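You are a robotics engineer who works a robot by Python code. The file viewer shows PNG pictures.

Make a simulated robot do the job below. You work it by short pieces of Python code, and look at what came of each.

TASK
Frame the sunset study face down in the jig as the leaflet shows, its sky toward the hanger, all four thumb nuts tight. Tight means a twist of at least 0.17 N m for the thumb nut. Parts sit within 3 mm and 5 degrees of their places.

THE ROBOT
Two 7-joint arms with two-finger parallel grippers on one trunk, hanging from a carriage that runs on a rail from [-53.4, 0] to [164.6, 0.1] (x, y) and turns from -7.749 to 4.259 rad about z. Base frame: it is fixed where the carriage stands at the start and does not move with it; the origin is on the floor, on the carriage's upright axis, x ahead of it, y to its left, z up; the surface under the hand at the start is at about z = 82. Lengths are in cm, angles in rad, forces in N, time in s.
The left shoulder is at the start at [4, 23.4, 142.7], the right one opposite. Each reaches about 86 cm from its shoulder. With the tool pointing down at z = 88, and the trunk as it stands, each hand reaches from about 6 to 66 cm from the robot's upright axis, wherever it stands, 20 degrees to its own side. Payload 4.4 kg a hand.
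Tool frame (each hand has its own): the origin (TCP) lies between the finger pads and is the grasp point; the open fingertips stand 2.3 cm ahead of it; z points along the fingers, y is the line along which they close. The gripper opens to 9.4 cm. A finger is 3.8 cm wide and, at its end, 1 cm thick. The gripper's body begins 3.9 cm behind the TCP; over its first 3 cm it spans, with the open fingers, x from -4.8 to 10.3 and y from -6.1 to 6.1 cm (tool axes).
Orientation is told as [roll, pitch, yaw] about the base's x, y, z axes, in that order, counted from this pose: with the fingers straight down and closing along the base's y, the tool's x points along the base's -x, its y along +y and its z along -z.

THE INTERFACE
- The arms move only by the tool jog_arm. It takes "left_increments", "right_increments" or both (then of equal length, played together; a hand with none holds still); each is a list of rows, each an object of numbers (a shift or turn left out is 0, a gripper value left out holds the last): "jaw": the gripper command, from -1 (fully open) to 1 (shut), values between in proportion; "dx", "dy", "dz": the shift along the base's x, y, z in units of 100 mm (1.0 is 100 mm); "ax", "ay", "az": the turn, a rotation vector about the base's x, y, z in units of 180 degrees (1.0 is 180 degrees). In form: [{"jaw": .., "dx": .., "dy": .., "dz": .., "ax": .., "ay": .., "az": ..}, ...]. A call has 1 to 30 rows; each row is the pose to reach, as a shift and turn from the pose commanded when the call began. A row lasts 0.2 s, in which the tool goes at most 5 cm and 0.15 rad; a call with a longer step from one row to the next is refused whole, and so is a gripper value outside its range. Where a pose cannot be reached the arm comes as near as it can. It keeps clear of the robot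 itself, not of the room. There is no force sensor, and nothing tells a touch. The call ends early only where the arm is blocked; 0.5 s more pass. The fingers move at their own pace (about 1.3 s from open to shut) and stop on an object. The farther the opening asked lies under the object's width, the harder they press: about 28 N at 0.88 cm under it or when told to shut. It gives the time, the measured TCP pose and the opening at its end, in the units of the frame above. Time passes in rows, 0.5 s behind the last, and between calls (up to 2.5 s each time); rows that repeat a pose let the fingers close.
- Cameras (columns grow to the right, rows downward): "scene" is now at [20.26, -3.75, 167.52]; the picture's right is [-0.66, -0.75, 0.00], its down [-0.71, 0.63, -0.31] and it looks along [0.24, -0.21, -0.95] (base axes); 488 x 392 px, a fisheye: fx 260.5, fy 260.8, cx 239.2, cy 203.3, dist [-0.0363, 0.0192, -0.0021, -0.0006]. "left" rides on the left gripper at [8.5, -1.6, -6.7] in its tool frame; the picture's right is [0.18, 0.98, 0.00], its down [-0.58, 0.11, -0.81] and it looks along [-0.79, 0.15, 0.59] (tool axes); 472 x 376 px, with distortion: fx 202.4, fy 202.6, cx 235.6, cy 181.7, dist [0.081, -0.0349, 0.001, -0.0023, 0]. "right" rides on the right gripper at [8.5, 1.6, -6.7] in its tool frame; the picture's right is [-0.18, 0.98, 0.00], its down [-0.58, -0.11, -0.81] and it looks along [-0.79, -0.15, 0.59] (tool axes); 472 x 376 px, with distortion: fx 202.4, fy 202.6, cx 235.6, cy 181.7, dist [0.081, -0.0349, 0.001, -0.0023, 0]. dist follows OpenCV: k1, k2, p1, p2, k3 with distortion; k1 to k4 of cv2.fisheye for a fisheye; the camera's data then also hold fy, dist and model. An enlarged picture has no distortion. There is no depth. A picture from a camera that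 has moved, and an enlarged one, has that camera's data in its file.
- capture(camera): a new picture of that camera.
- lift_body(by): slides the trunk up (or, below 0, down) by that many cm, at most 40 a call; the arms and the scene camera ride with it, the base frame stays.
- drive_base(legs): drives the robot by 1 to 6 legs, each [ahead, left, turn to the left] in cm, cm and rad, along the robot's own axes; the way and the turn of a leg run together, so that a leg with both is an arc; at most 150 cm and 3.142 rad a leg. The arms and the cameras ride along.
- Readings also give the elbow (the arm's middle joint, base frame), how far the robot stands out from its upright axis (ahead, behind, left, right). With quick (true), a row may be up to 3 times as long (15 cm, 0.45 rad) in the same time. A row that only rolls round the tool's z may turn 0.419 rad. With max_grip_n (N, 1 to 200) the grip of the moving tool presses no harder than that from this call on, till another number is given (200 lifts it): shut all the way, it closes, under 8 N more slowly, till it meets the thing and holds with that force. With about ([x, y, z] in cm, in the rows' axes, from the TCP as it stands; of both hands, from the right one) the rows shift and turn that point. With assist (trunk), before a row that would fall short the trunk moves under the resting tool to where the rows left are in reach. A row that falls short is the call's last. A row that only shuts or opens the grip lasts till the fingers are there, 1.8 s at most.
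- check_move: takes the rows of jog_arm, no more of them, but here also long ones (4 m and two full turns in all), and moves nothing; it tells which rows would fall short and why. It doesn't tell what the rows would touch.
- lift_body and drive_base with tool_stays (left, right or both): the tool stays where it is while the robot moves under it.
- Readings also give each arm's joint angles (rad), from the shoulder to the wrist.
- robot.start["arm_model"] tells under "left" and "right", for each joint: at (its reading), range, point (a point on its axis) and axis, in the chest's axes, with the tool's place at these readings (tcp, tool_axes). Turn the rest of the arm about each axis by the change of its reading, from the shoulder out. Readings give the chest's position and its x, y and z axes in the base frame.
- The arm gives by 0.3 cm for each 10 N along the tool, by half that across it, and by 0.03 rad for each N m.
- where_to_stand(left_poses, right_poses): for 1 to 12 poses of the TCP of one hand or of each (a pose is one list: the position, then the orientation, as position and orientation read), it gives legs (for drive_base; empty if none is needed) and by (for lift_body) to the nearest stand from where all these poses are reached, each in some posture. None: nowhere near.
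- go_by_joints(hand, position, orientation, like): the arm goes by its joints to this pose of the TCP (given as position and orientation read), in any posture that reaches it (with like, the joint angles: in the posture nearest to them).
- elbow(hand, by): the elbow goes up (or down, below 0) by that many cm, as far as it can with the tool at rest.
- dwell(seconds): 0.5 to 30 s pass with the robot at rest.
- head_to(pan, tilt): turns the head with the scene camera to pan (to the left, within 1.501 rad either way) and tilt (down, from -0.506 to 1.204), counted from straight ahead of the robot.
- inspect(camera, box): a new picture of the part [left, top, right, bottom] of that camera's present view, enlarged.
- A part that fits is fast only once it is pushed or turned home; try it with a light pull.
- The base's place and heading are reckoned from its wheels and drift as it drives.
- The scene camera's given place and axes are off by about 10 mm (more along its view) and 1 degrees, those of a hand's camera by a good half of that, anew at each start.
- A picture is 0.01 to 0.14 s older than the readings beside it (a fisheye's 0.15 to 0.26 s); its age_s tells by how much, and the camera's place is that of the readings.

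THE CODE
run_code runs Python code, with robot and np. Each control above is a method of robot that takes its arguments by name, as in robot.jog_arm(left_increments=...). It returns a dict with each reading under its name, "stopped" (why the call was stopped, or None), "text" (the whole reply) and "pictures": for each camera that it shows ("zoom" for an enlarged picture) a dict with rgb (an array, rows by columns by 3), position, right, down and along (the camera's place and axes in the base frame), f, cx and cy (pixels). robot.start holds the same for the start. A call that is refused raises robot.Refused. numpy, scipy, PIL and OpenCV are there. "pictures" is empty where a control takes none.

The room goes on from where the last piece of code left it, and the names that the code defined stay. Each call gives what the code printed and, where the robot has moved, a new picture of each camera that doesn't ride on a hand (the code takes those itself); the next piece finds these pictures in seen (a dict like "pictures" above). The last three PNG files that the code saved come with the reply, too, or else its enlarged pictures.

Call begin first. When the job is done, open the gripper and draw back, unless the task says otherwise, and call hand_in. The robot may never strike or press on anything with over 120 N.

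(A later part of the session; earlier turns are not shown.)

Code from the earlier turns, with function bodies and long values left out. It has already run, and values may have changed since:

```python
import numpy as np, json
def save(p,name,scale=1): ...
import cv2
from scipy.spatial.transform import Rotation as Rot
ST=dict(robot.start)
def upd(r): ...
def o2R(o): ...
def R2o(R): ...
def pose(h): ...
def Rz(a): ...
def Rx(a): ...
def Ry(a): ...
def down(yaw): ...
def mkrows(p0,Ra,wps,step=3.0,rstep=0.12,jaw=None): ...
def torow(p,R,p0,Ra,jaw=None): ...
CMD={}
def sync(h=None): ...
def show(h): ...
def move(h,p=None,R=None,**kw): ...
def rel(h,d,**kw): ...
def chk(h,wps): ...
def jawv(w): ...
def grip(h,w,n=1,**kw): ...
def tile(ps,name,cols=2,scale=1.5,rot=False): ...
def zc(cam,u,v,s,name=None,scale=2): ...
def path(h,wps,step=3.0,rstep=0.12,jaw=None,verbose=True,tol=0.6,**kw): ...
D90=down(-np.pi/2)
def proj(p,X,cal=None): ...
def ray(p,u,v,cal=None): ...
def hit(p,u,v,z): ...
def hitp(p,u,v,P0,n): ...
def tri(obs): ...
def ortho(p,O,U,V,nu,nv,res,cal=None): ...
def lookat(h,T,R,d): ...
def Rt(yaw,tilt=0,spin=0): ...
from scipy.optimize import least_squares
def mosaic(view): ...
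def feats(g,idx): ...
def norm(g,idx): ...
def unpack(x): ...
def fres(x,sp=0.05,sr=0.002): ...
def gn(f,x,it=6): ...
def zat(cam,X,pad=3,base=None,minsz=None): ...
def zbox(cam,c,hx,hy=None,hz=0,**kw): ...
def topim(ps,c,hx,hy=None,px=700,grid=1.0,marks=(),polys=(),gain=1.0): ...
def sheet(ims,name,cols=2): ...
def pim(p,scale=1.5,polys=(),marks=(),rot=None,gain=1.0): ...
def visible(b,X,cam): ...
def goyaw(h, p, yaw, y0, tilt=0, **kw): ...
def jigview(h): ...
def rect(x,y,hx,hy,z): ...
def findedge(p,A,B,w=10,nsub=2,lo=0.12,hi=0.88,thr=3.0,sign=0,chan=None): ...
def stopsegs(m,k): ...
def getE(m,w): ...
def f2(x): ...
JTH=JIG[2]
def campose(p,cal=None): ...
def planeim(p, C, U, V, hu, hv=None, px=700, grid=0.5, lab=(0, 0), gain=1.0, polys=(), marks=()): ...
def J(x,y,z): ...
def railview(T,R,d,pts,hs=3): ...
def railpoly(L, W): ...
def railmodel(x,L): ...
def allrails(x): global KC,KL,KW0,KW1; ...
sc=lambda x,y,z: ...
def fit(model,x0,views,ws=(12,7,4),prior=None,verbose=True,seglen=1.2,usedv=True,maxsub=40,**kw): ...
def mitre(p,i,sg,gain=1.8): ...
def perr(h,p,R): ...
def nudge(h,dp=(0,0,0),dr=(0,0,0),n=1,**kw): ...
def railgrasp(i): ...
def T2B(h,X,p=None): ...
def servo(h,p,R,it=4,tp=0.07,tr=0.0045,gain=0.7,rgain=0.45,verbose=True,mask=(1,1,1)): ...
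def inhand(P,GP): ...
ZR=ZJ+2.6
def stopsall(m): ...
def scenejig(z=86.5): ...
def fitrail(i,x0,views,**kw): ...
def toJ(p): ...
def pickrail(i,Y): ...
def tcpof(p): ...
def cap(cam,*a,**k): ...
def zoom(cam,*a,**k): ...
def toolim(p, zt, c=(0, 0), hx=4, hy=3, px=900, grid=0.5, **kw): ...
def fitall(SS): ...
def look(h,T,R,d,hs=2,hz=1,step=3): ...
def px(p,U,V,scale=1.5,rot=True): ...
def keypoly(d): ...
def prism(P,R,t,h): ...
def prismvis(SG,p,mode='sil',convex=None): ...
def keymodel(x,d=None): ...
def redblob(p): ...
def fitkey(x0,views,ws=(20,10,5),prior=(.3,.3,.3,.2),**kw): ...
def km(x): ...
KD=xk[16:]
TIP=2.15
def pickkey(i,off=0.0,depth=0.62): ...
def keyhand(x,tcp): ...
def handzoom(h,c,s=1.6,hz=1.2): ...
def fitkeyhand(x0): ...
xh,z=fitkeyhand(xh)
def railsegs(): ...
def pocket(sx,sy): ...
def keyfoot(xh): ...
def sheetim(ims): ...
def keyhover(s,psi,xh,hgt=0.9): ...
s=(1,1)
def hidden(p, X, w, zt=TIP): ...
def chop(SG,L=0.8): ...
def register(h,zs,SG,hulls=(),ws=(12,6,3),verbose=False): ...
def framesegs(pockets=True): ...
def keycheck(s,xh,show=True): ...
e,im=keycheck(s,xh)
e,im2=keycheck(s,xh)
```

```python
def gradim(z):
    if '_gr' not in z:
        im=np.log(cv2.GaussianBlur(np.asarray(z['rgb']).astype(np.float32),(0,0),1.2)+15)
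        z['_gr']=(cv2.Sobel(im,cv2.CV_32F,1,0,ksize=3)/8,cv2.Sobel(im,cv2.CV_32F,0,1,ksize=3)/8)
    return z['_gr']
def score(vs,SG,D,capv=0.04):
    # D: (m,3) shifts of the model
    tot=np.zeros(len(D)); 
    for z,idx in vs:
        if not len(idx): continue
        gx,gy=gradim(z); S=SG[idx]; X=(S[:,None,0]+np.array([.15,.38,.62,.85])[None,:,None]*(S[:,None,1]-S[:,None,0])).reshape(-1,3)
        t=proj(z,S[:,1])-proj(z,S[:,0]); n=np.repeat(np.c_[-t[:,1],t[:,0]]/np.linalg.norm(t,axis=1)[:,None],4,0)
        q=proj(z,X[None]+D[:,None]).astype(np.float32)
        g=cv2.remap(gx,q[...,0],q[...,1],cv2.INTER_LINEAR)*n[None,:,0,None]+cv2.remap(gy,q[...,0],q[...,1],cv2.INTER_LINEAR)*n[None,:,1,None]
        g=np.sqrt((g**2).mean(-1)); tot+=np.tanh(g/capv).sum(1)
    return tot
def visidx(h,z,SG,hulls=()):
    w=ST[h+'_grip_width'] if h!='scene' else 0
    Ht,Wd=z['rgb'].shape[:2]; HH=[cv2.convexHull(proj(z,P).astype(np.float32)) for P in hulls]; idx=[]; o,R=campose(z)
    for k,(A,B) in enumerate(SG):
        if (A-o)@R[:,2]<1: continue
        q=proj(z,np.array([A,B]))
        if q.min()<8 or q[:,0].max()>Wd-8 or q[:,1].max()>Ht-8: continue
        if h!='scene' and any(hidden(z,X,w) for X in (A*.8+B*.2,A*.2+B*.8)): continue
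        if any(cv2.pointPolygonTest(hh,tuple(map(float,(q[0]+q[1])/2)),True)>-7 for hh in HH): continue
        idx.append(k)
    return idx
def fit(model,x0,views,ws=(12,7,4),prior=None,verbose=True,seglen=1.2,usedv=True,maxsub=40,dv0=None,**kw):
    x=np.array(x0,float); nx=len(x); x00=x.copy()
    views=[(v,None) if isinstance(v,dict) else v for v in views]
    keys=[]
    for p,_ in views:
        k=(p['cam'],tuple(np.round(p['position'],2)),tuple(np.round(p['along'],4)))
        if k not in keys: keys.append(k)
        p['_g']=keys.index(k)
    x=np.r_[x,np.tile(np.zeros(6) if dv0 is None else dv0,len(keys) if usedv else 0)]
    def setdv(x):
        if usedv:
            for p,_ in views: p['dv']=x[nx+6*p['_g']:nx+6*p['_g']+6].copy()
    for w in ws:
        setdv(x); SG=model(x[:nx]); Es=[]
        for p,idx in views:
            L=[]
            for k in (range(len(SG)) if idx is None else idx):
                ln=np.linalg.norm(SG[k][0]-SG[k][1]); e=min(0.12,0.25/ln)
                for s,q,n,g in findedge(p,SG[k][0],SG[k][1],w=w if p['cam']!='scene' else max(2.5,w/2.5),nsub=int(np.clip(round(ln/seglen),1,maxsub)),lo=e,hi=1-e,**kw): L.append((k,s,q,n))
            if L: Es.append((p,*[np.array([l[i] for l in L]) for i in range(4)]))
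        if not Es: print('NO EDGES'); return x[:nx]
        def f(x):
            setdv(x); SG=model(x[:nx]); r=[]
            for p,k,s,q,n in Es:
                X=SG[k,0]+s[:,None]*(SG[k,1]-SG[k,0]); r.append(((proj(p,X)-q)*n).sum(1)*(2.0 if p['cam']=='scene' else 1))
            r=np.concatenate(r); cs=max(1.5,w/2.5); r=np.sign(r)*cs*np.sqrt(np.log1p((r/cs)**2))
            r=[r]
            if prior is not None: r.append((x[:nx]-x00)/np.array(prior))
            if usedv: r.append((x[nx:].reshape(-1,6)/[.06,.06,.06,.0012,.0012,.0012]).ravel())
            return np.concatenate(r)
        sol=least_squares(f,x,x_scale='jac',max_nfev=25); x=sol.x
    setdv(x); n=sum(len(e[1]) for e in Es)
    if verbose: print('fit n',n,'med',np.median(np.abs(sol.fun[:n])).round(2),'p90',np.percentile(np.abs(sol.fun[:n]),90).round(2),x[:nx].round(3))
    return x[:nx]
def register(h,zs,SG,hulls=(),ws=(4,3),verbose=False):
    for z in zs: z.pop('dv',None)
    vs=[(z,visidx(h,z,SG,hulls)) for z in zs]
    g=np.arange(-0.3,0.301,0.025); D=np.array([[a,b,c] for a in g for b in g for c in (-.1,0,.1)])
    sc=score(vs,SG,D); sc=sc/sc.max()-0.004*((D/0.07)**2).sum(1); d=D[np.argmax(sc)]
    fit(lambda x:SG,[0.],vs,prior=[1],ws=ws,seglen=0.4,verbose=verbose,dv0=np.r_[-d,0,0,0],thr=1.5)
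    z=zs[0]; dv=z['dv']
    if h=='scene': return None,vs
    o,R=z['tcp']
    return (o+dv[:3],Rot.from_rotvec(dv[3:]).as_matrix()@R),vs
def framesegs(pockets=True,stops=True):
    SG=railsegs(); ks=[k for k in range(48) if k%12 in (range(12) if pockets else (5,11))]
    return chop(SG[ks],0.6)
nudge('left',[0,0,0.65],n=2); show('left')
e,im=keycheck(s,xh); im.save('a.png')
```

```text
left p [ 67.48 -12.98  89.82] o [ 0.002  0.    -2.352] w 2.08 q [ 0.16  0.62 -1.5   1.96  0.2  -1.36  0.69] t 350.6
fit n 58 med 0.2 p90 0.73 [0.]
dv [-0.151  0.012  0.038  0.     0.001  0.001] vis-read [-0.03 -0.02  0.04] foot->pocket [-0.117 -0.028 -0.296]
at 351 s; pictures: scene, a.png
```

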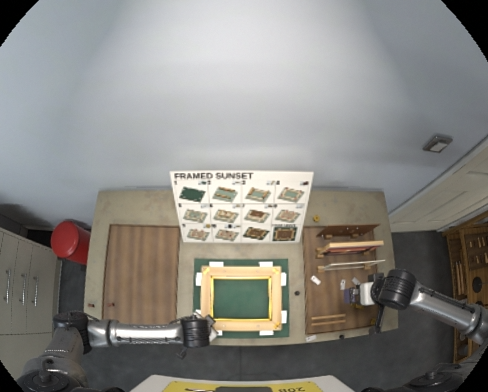

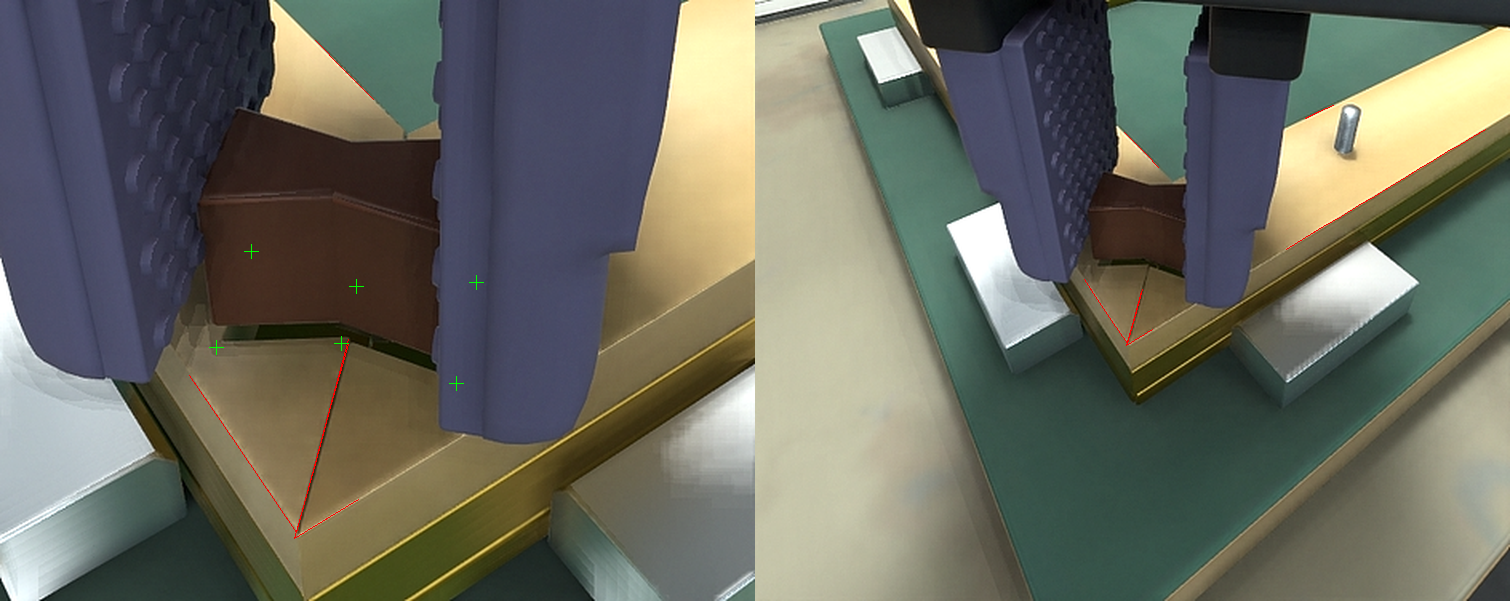

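```python
def keycheck(s,xh,verbose=False):
    c,idx,_,_=pocket(*s); b=cap('left'); z=zbox('left',c+[0,0,0.4],1.8,1.8,0.8,base=b); z2=zoom('left',[110,0,390,223]); SG=framesegs()
    (o2,R2),vs=register('left',[z,z2],SG,[keyhand(xh,z['tcp'])[:,0]],verbose=verbose)
    foot=o2+R2@keyfoot(xh); e=c-foot
    print('vis-read',(o2-pose('left')[0]).round(2),'e',e.round(3),'cmd',CMD['left'][0].round(2))
    K=keyhand(xh,(o2,R2)); Kp=K[6:12,0].copy(); Kp[:,2]=ZR
    return e,sheetim([pim(z,1.6,gain=1.3,rot=True,polys=list(SG[vs[0][1]]),marks=Kp),pim(z2,1.6,gain=1.3,rot=True,polys=list(SG[vs[1][1]]))])
def descend(h,check,tol=0.04,hmin=0.16,enter=0.4,maxit=14,gain=0.7):
    # check() -> (e, image); e = target - part, e[2]<0 while above
    for it in range(maxit):
        e,im=check(); hgt=-e[2]; ok=np.hypot(*e[:2])<tol
        if np.hypot(*e[:2])>0.6: print('far off'); return False,im
        if ok and hgt<hmin+0.17:
            nudge(h,[e[0]*0.3,e[1]*0.3,-hgt-enter],n=2); e,im=check()
            if e[2]>enter*0.45: print('entered'); return True,im
            nudge(h,[0,0,enter+0.55],n=2); continue
        if hgt<hmin*0.6: nudge(h,[e[0]*gain,e[1]*gain,0.5]); continue
        dz=-min(0.25,max(0.04,(hgt-hmin)*0.5))
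        nudge(h,[e[0]*gain,e[1]*gain,dz])
    return False,im
nudge('left',[-0.08,-0.02,0.35])
ok,im=descend('left',lambda:keycheck(s,xh)); im.save('a.png')
```

```text
vis-read [ 0.09  0.13 -0.06] e [ 0.038 -0.01  -0.698] cmd [ 67.4  -12.85  90.01]
vis-read [-0.03  0.14 -0.02] e [-0.068 -0.005 -0.462] cmd [ 67.43 -12.86  89.76]
vis-read [ 0.01 -0.09  0.06] e [ 0.056 -0.111 -0.228] cmd [ 67.38 -12.86  89.61]
vis-read [ 0.07  0.04 -0.03] e [ 0.041  0.117 -0.214] cmd [ 67.42 -12.94  89.57]
vis-read [ 0.05  0.   -0.04] e [-0.067 -0.005 -0.214] cmd [ 67.45 -12.86  89.53]
vis-read [ 0.05 -0.03  0.05] e [ 0.021 -0.146 -0.161] cmd [ 67.4  -12.86  89.49]
vis-read [-0.17  0.11 -0.06] e [ 0.002 -0.137 -0.059] cmd [ 67.42 -12.96  89.45]
vis-read [ 0.07  0.09 -0.06] e [-0.051 -0.025 -0.518] cmd [ 67.42 -13.06  89.95]
vis-read [-0.03 -0.03 -0.04] e [ 0.058  0.001 -0.29 ] cmd [ 67.38 -13.08  89.77]
vis-read [-0.08  0.07  0.02] e [-0.067  0.005 -0.172] cmd [ 67.42 -13.08  89.71]
vis-read [0.03 0.09 0.1 ] e [ 0.051 -0.021 -0.205] cmd [ 67.38 -13.07  89.67]
vis-read [-0.06  0.05  0.  ] e [ 0.062  0.106 -0.165] cmd [ 67.41 -13.09  89.63]
vis-read [-0.14 -0.04  0.  ] e [-0.063  0.098 -0.185] cmd [ 67.45 -13.01  89.59]
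vis-read [0.13 0.08 0.  ] e [-0.049 -0.014 -0.062] cmd [ 67.41 -12.95  89.55]
at 358 s; pictures: scene, a.png
```

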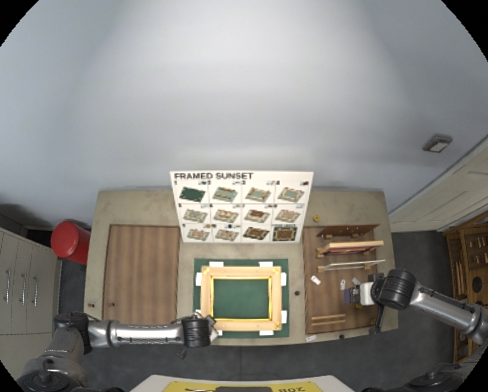

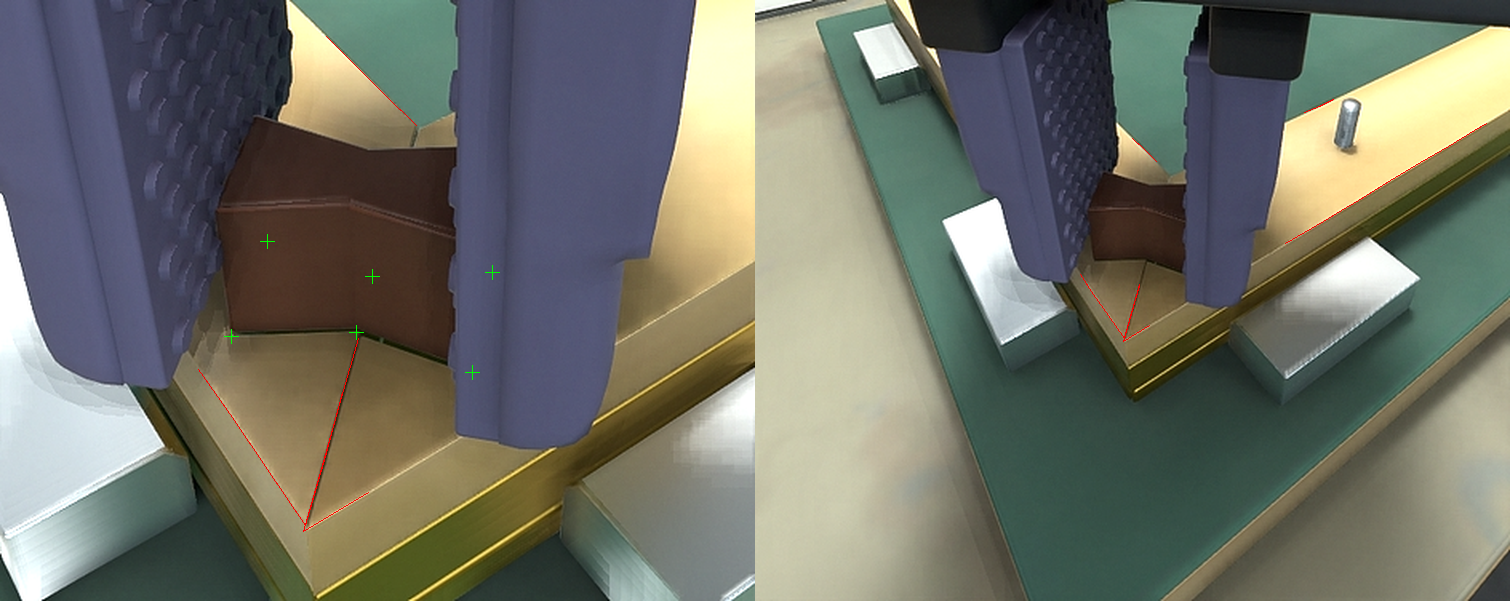

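```python
def approach(h,P,R,up=0.7):
    p0,Ra=CMD[h]; P=np.array(P,float); Rd=Rot.from_rotvec([0.008,0.008,0.01]).as_matrix()@R
    seq=[(np.r_[p0[:2],max(p0[2],P[2]+up*0.7)],Ra),(P+[0.2,0.2,up],Rd),(P+[0.2,0.2,up],Rd),(P+[0,0,up*0.7],R),(P+[0,0,up*0.7],R),(P+[0,0,up*0.35],R),(P,R)]
    r=upd(robot.jog_arm(**{h+'_increments':[torow(p,Q,p0,Ra) for p,Q in seq]})); CMD[h]=(P,R)
    if r['stopped']: print('STOPPED',r['stopped']); sync(h); raise RuntimeError('stopped')
def descend(h,check,P=None,tol=0.035,hgt=0.2,enter=0.4,maxit=8,gain=0.85,up=0.7):
    R=CMD[h][1]
    if P is None:
        e,im=check(); P=CMD[h][0]+e+[0,0,hgt]
    for it in range(maxit):
        approach(h,P,R,up); e,im=check()
        if np.hypot(*e[:2])>0.6: print('far off'); return False,im
        if np.hypot(*e[:2])<tol and -e[2]>0.03:
            if enter is None: return True,im
            nudge(h,[0,0,e[2]-enter],n=3); e,im=check()
            if e[2]>enter*0.45: print('entered'); return True,im
            print('not in')
            P=P+[e[0]*gain*.6,e[1]*gain*.6,0]; continue
        P=P+[e[0]*gain,e[1]*gain,(e[2]+hgt)*0.7]
    return False,im
ok,im=descend('left',lambda:keycheck(s,xh),P=np.array([67.40,-12.97,89.68])); im.save('a.png')
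```

```text
vis-read [-0.09  0.02  0.1 ] e [-0.03   0.019 -0.158] cmd [ 67.4  -12.97  89.68]
vis-read [-0.01  0.11  0.  ] e [ 0.025  0.059 -0.303] cmd [ 67.37 -12.95  89.71]
vis-read [-0.01 -0.08  0.03] e [ 0.068 -0.097 -0.224] cmd [ 67.4  -12.9   89.64]
vis-read [-0.06  0.02  0.09] e [-0.082 -0.017 -0.125] cmd [ 67.45 -12.99  89.62]
vis-read [-0.14  0.03 -0.  ] e [ 0.029  0.069 -0.298] cmd [ 67.38 -13.    89.67]
vis-read [-0.01  0.03  0.  ] e [-0.041 -0.016 -0.13 ] cmd [ 67.41 -12.94  89.6 ]
vis-read [-0.    0.03  0.  ] e [-0.066 -0.003 -0.124] cmd [ 67.37 -12.96  89.65]
vis-read [-0.07 -0.02  0.01] e [ 0.078  0.028 -0.26 ] cmd [ 67.32 -12.96  89.71]
at 372 s; pictures: scene, a.png
```

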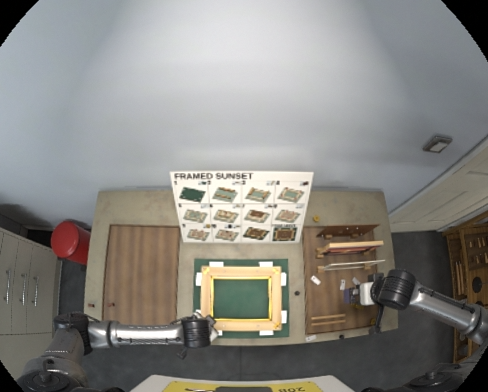

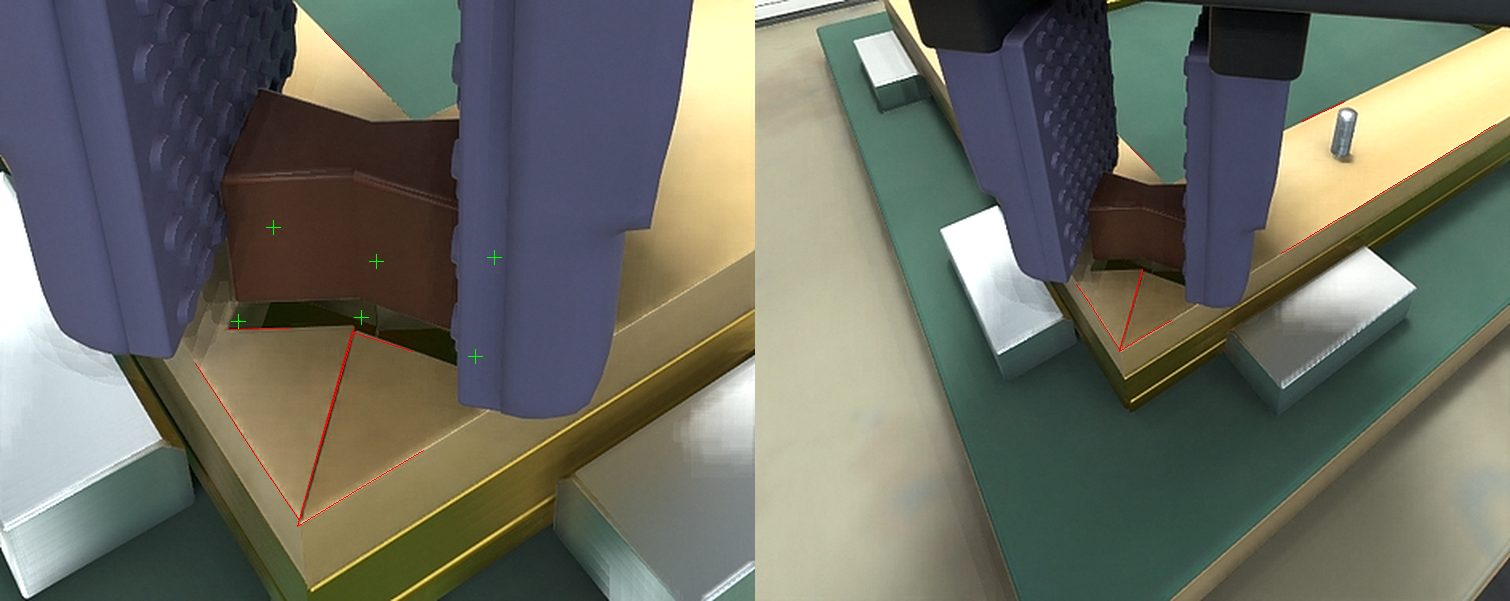

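```python
def tryinsert(h,check,P,R=None,push=0.28,need=0.14,maxit=8,gain=0.5,wig=0.0):
    # P: commanded pose at which the part just touches, centred
    R=CMD[h][1] if R is None else R; P=np.array(P,float)
    for it in range(maxit):
        p0,Ra=CMD[h]
        seq=[np.r_[p0[:2],P[2]+0.35],P+[0,0,0.35],P+[0,0,0.2],P+[0,0,0.08],P+[0,0,-0.06],P+[0,0,-push*0.6],P+[0,0,-push]]
        r=upd(robot.jog_arm(**{h+'_increments':[torow(p,R,p0,Ra) for p in seq]})); CMD[h]=(seq[-1],R)
        if r['stopped']: print('STOPPED',r['stopped']); sync(h); raise RuntimeError('stopped')
        e,im=check()
        if e[2]>need: print('entered'); return True,im,P
        if np.hypot(*e[:2])>0.6: print('far off'); return False,im,P
        P=P+[e[0]*gain,e[1]*gain,0]
    return False,im,P
ok,im,P=tryinsert('left',lambda:keycheck(s,xh),[67.39,-12.96,89.45]); im.save('a.png')
```

```text
vis-read [-0.08 -0.07  0.07] e [0.179 0.028 0.006] cmd [ 67.39 -12.96  89.17]
vis-read [-0.01 -0.    0.01] e [-0.064  0.022  0.049] cmd [ 67.48 -12.95  89.17]
vis-read [-0.03  0.2  -0.04] e [0.058 0.025 0.205] cmd [ 67.45 -12.94  89.17]
entered
at 377 s; pictures: scene, a.png
```

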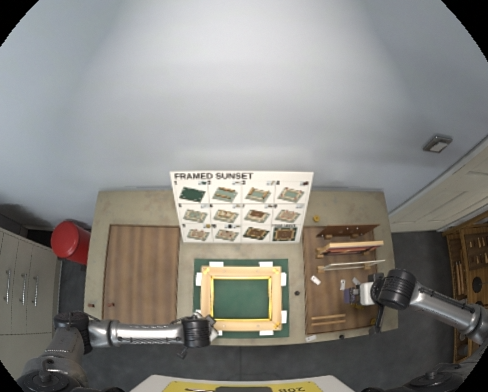

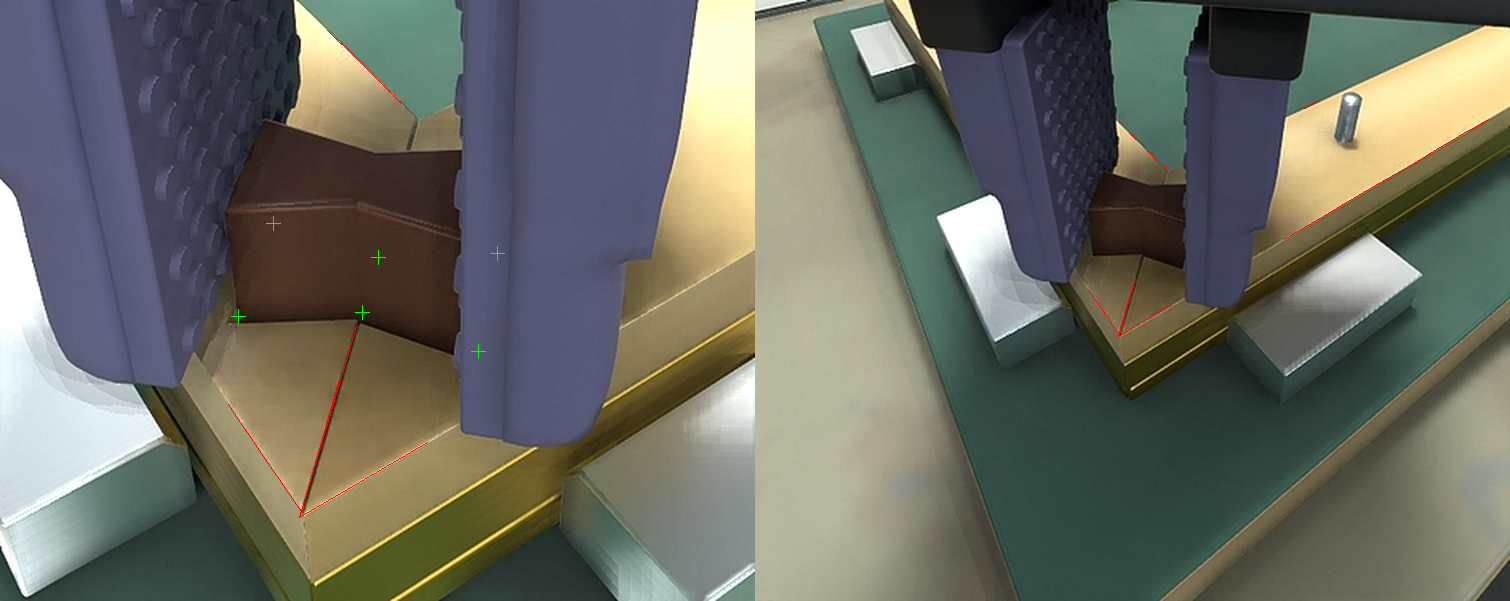

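```python
nudge('left',[0,0,-0.55],n=3); e,im=keycheck(s,xh)
grip('left',3.0,n=2); rel('left',[0,0,2.5],step=1)
def keyseat(s):
    c,idx,L,a=pocket(*s); b=cap('left'); z=zbox('left',c+[0,0,0.3],1.8,1.8,0.8,base=b); z2=zoom('left',[110,0,390,223]); SG=framesegs()
    K=prism(keypoly(KD),Rz(a),c+[0,0,0.7],0.7)
    (o2,R2),vs=register('left',[z,z2],SG,[K[:,0]])
    Ux=Rz(a)@[1,0,0]; Vn=Rz(a)@[0,1,0]
    if Vn@(campose(z)[0]-c)<0: Vn=-Vn; Ux=-Ux
    return sheetim([pim(z,1.5,gain=1.3,rot=True),planeim(z,c+Vn*0.33+[0,0,0.3],-Ux,[0,0,1],1.5,1.2,px=700,lab=(0,0.3),grid=0.2,gain=1.6)])
sheet([im,keyseat(s)],'a.png',1)
```

```text
vis-read [0.13 0.1  0.03] e [0.085 0.046 0.738] cmd [ 67.45 -12.94  88.62]
left grip 3.0 None
left p [ 67.27 -13.08  91.31] o [ 0.003 -0.008 -2.352] w 3.0 q [ 0.16  0.63 -1.5   2.01  0.2  -1.39  0.7 ] t 380.1
at 380 s; pictures: scene, a.png
```

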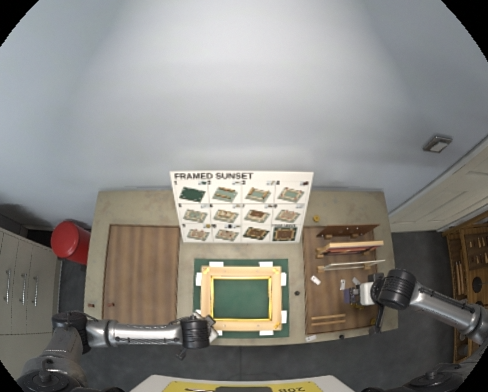

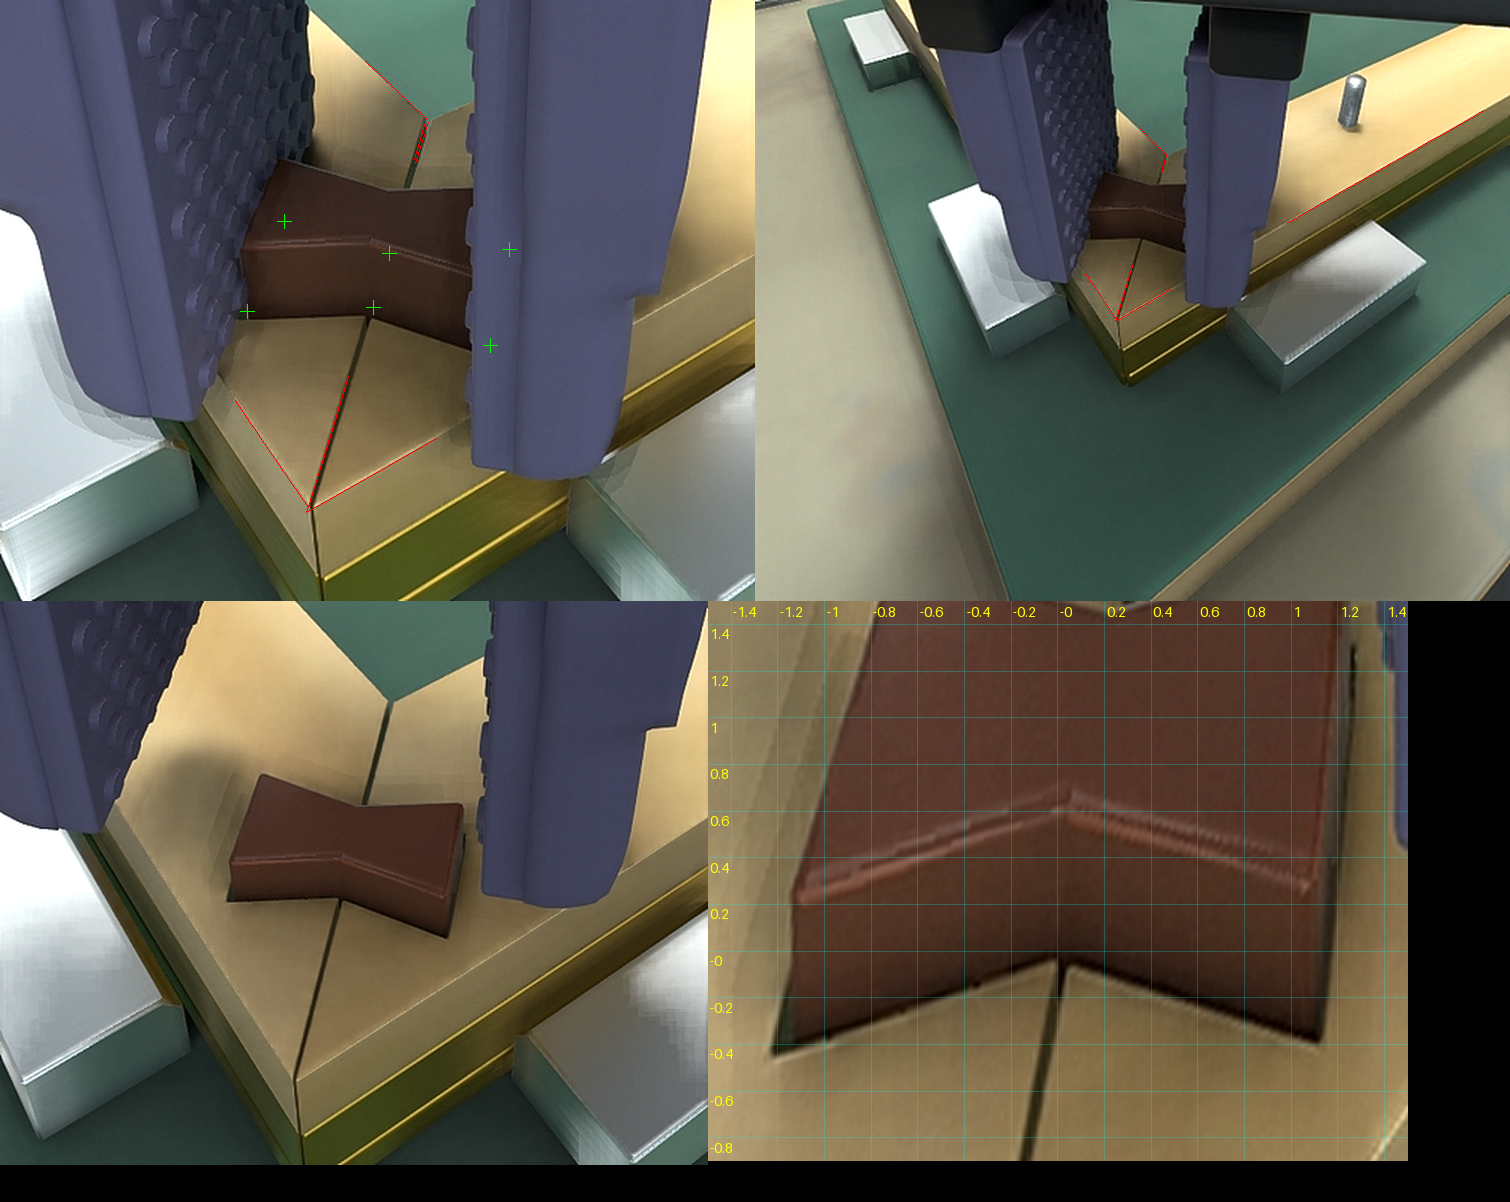

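```python
def press(h,xy,ztop,R,depth=0.6):
    grip(h,0,n=1)
    t=np.array([xy[0],xy[1],ztop+TIP]); move(h,t+[0,0,0.6],R,step=1.0,verbose=False)
    zs=[]
    for d in (0.3,0.0,-depth/2,-depth):
        move(h,t+[0,0,d],R,step=0.2,verbose=False,tol=1.2); zs.append(round(pose(h)[0][2]-ztop,2))
    print('press: tcp above top',zs)
    rel(h,[0,0,4],step=1.5,verbose=False)
press('left',pocket(*s)[0],ZR+0.6,CMD['left'][1])
path('left',[([70,-14,95],CMD['left'][1]),([92,-13,95],D90)],verbose=False)
SS=scenejig(); XR=fitall(SS)
xh=pickkey(1,off=0.6); xh,z=fitkeyhand(xh)
sheet([pim(z,1.3,gain=2,rot=True),pim(z,1.3,gain=2,rot=True,polys=keyhand(xh,z['tcp']))],'a.png')
topim(SS,J(0,0,ZR),16,13.5,px=1200,grid=2,polys=railsegs()).save('b.png')
for s in [(1,1),(1,-1),(-1,1),(-1,-1)]: print(s,toJ(pocket(*s)[0]).round(3),pocket(*s)[2:])
```

```text
left grip 0.02 None
press: tcp above top [np.float64(2.66), np.float64(2.27), np.float64(2.17), np.float64(2.16)]
fit n 48 med 0.17 p90 0.4 [0.]
scene dv [ 0.0218 -0.0091  0.0341 -0.0001 -0.0005  0.0001]
1 [  0.071 -10.932] 0.0004
3 [-0.097 10.908] 0.0011
2 [-13.388  -0.085] 0.0016
0 [13.34   0.029] 0.0084
left grip 3.6 None
left at [95.85 -5.88 86.62] err [ 0.03 -0.05 -0.06] [ 0.003  -0.0005 -0.0035] bias [ 0.05  0.08 -0.05]
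left at [95.89 -5.91 85.32] err [-0.01 -0.02  0.04] [ 0.002  -0.0003 -0.0035] bias [ 0.13  0.05 -0.14]
left grip 2.5 None
left grip 2.09 None
left p [95.9  -6.1  90.38] o [ 0.    -0.002 -1.74 ] w 2.09 q [-0.17  1.26 -1.31  1.95  0.13 -0.69  1.23] t 397.0
fit n 20 med 0.23 p90 1.17 [-0.688  0.005  1.601 -0.002 -0.009 -0.005]
(1, 1) [11.64   9.272] (np.float64(2.252362871119349), np.float64(2.3468727098837765))
(1, -1) [11.794 -9.254] (np.float64(2.2723051487485035), np.float64(-2.318162882128208))
(-1, 1) [-11.802   9.207] (np.float64(2.270812173786724), np.float64(0.8430336531456037))
(-1, -1) [-11.705  -9.311] (np.float64(2.276848664639246), np.float64(-0.7554646784201607))
at 397 s; pictures: scene, a.png, b.png
```

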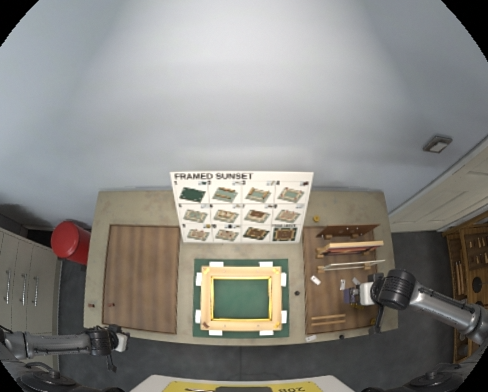

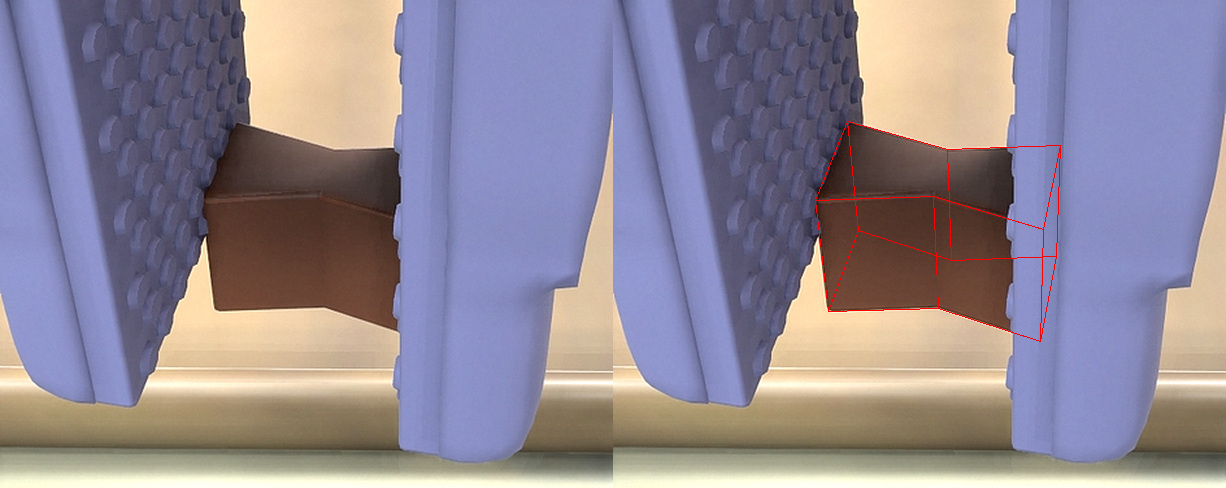

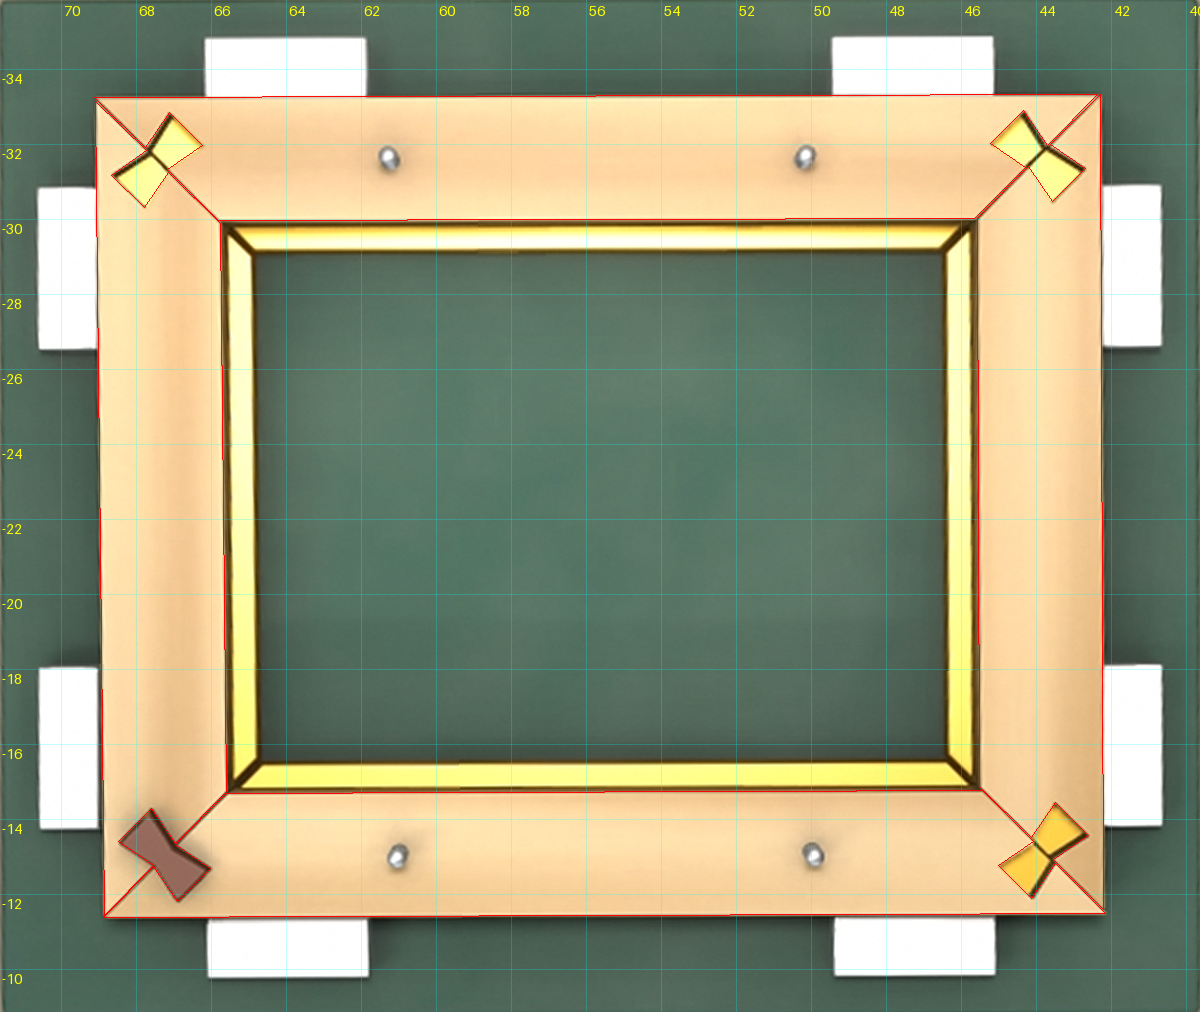

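```python
def placekey(s,psi,xh,rotfrac=0.7):
    c,_,L,a=pocket(*s); da=((a-np.pi/4+np.pi/4)%(np.pi/2))-np.pi/4; print('pocket skew',round(da-JTH,3))
    t,R=keyhover(s,psi+(da-JTH)*rotfrac,xh,hgt=0.8)
    Ps=[]
    for k in range(3):
        e,im=keycheck(s,xh); Ps.append(CMD['left'][0]+e)
        if k<2: nudge('left',[e[0]*.5,e[1]*.5,-0.2])
    P=np.mean(Ps,0); print('P',P.round(2))
    return tryinsert('left',lambda:keycheck(s,xh),P)
s=(1,-1)
path('left',[([88,-20,95],Rt(-2.3)),([72,-28,95],Rt(-1.25*np.pi))],verbose=False)
ok,im,P=placekey(s,-1.25*np.pi,xh); im.save('a.png')
```

```text
pocket skew 0.036
left at [ 68.1  -31.97  90.55] err [-0.12 -0.08 -0.05] [ 0.0008 -0.0035  0.0005] bias [ 0.08 -0.   -0.31]
vis-read [ 0.04  0.08 -0.03] e [-0.152 -0.168 -0.816] cmd [ 68.18 -31.97  90.24]
vis-read [ 0.02 -0.02 -0.01] e [-0.052 -0.062 -0.65 ] cmd [ 68.11 -32.06  90.04]
vis-read [-0.06 -0.08 -0.03] e [ 0.056 -0.064 -0.487] cmd [ 68.08 -32.09  89.84]
P [ 68.07 -32.14  89.39]
vis-read [0.14 0.04 0.06] e [ 0.041  0.17  -0.013] cmd [ 68.07 -32.14  89.11]
vis-read [-0.   -0.    0.08] e [-0.019  0.087  0.04 ] cmd [ 68.09 -32.05  89.11]
vis-read [-0.03  0.11  0.01] e [-0.147  0.044  0.032] cmd [ 68.09 -32.01  89.11]
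vis-read [-0.08  0.05  0.  ] e [ 0.05  -0.029  0.423] cmd [ 68.01 -31.99  89.11]
entered
at 412 s; pictures: scene, a.png
```

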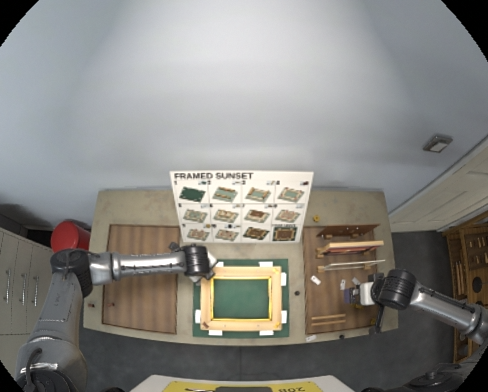

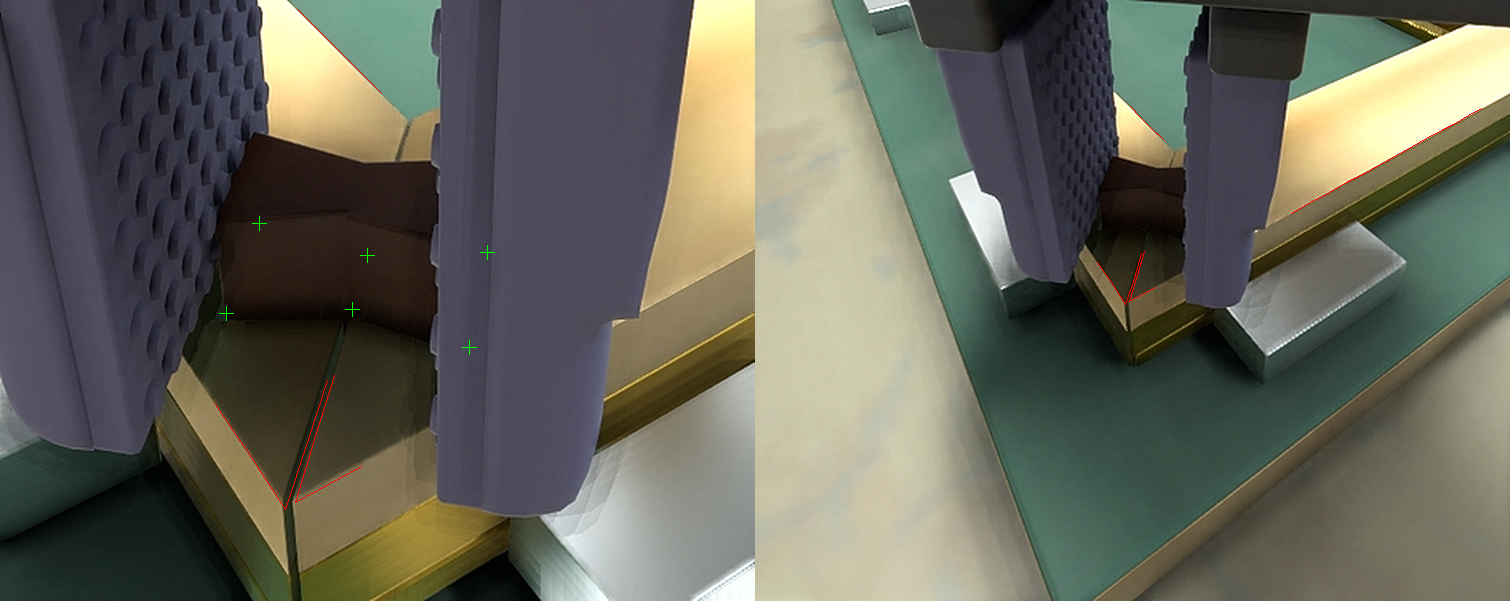

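```python
def finishkey(s,dz):
    nudge('left',[0,0,-dz],n=3); e,im=keycheck(s,xh)
    grip('left',3.0,n=2); rel('left',[0,0,2.5],step=1,verbose=False)
    im=keyseat(s)
    press('left',pocket(*s)[0],ZR+0.6,CMD['left'][1]); return im
im=finishkey(s,0.4); im.save('a.png')
path('left',[([72,-28,95],CMD['left'][1]),([88,-20,95],Rt(-2.3)),([100,-17,95],D90)],verbose=False)
SS=scenejig(); XR=fitall(SS)
xh=pickkey(2,off=0.0); xh,z=fitkeyhand(xh)
sheet([pim(z,1.0,gain=2,rot=True),pim(z,1.0,gain=2,rot=True,polys=keyhand(xh,z['tcp']))],'b.png')
topim(SS,J(0,0,ZR),16,13.5,px=1200,grid=2,polys=railsegs()).save('c.png')
for s in [(1,1),(1,-1),(-1,1),(-1,-1)]: print(s,toJ(pocket(*s)[0]).round(3),pocket(*s)[2:])
```

```text
vis-read [-0.02  0.06  0.06] e [ 0.029 -0.022  0.782] cmd [ 68.01 -31.99  88.71]
left grip 2.98 None
left grip 0.0 None
press: tcp above top [np.float64(2.45), np.float64(2.22), np.float64(2.27), np.float64(2.26)]
fit n 48 med 0.22 p90 0.46 [0.]
scene dv [ 0.0082  0.0001 -0.0013 -0.0002 -0.0006  0.0002]
1 [  0.049 -10.897] 0.0035
3 [-0.111 10.908] 0.0005
2 [-13.391  -0.08 ] 0.0031
0 [13.335  0.055] 0.0064
left grip 3.63 None
left at [103.85 -16.65  87.05] err [0.09 0.12 0.  ] [-0.0007 -0.0012 -0.003 ] bias [ 0.18  0.11 -0.05]
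left at [103.94 -16.49  85.85] err [ 0.   -0.04  0.  ] [-0.001  -0.0002  0.007 ] bias [ 0.01 -0.07  0.02]
left grip 2.51 None
left grip 2.11 None
left p [103.98 -16.58  90.85] o [-0.001 -0.004 -1.336] w 2.11 q [-0.    1.32 -1.21  1.77  0.68 -0.57  1.12] t 436.2
fit n 22 med 0.38 p90 0.9 [-0.046  0.023  1.679  0.005 -0.013  0.013]
(1, 1) [11.638  9.282] (np.float64(2.2462634647399162), np.float64(2.3658945927660975))
(1, -1) [11.77  -9.205] (np.float64(2.2436682930716896), np.float64(-2.3317116955043264))
(-1, 1) [-11.817   9.214] (np.float64(2.271749398828892), np.float64(0.8433239000885451))
(-1, -1) [-11.713  -9.307] (np.float64(2.2563402771292167), np.float64(-0.7678418381874519))
at 436 s; pictures: scene, a.png, b.png, c.png
```

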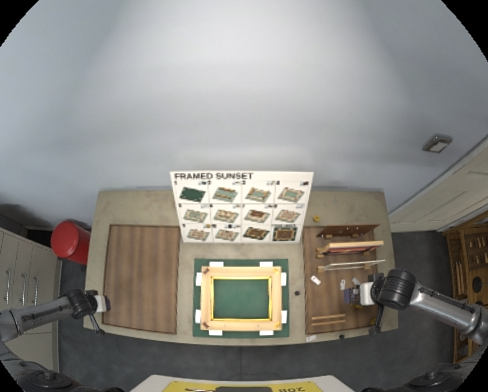

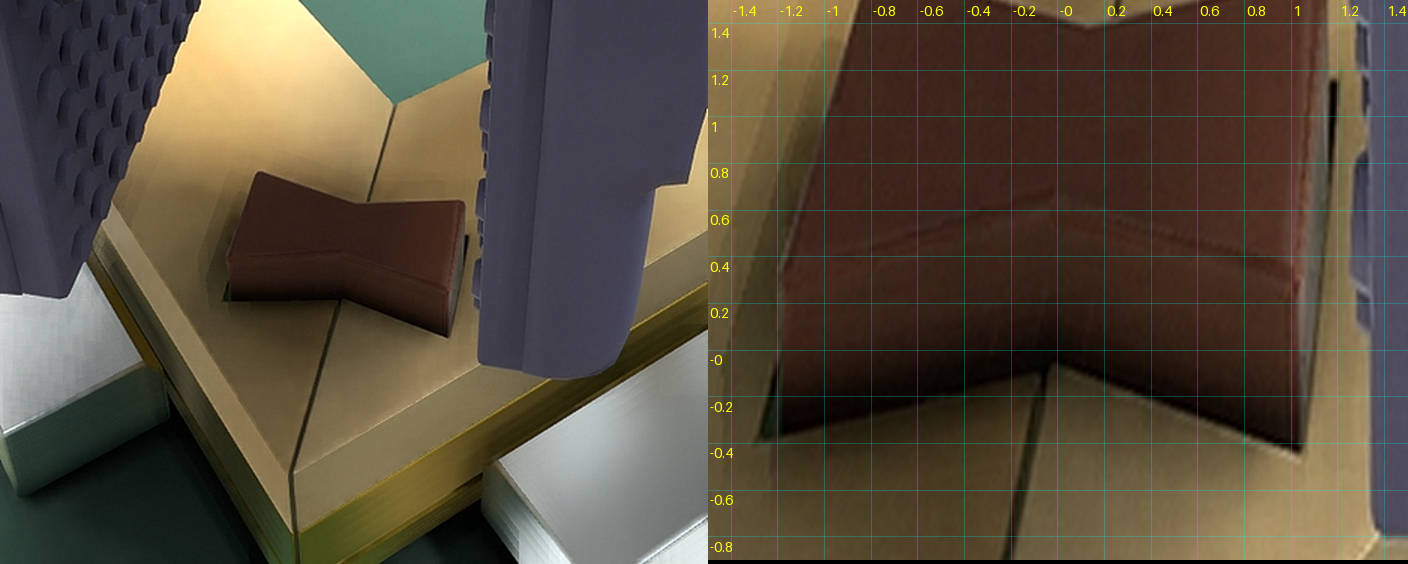

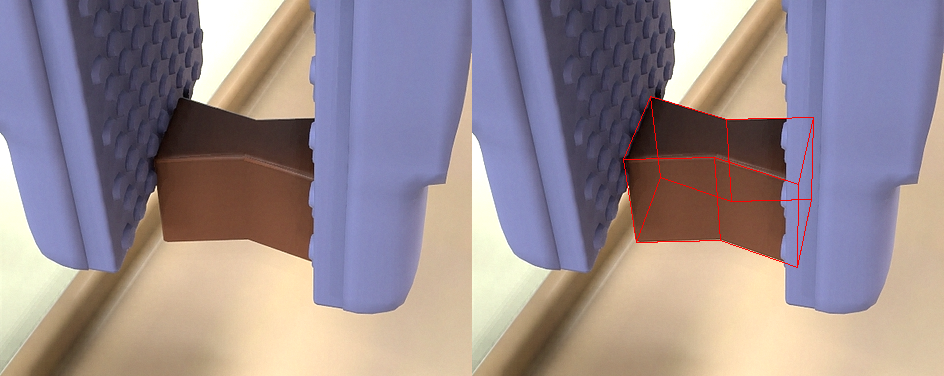

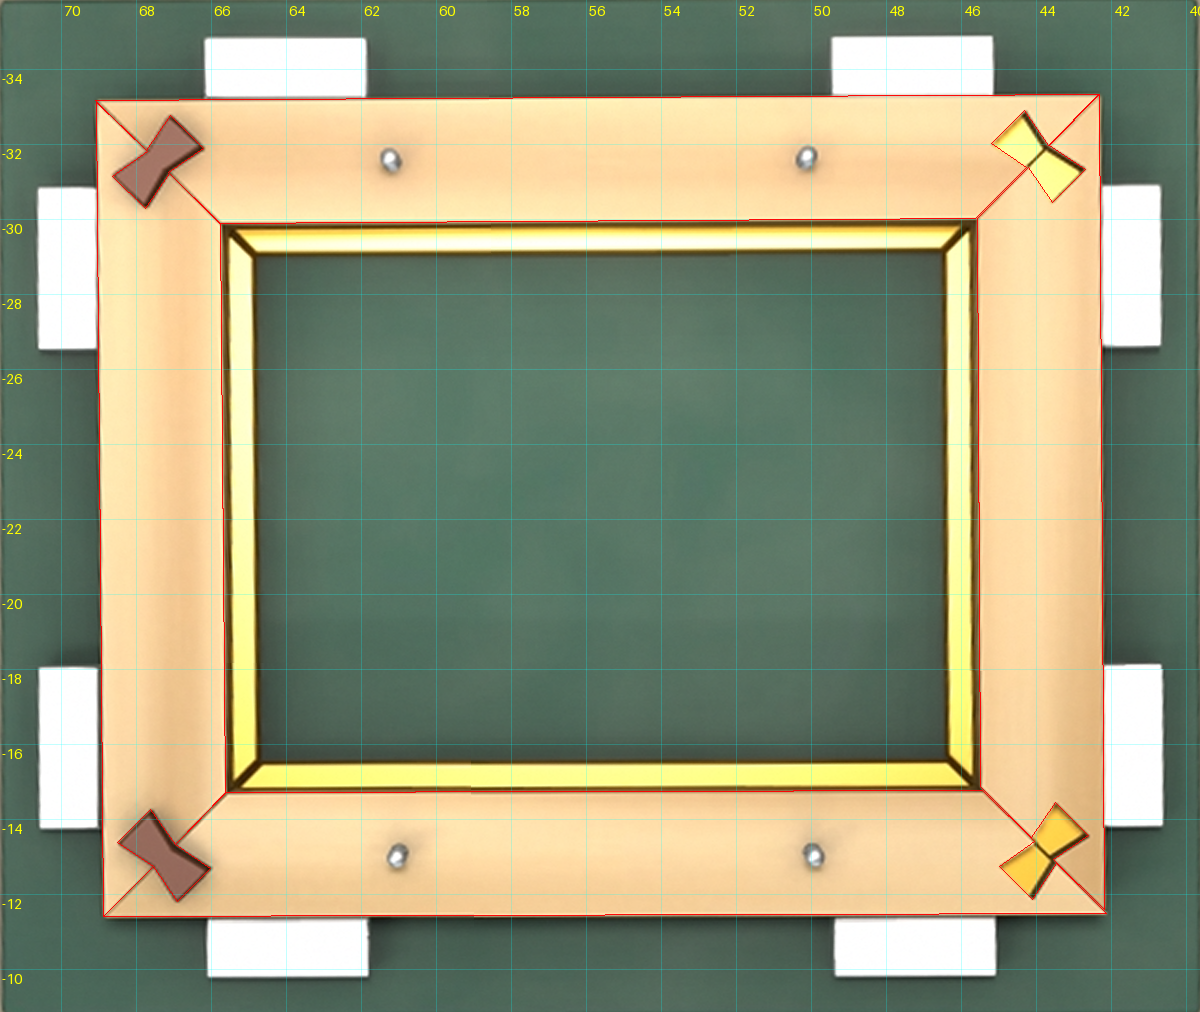

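```python
s=(-1,-1)
path('left',[([80,-22,95],Rt(-2.0)),([48,-29,95],Rt(-0.75*np.pi))],verbose=False)
ok,im,P=placekey(s,-0.75*np.pi,xh); im.save('a.png')
```

```text
pocket skew 0.015
left at [ 44.06 -31.7   90.56] err [-0.06  0.08  0.02] [-0.0027 -0.0057 -0.0042] bias [ 0.1   0.09 -0.16]
vis-read [0.11 0.04 0.06] e [-0.153  0.023 -0.838] cmd [ 44.16 -31.61  90.4 ]
vis-read [ 0.07  0.15 -0.06] e [-0.028 -0.055 -0.548] cmd [ 44.08 -31.6   90.2 ]
vis-read [ 0.1  -0.04  0.03] e [-0.03  -0.067 -0.381] cmd [ 44.07 -31.63  90.  ]
P [ 44.03 -31.65  89.61]
vis-read [0.09 0.05 0.08] e [-0.009 -0.009  0.275] cmd [ 44.03 -31.65  89.33]
entered
at 447 s; pictures: scene, a.png
```

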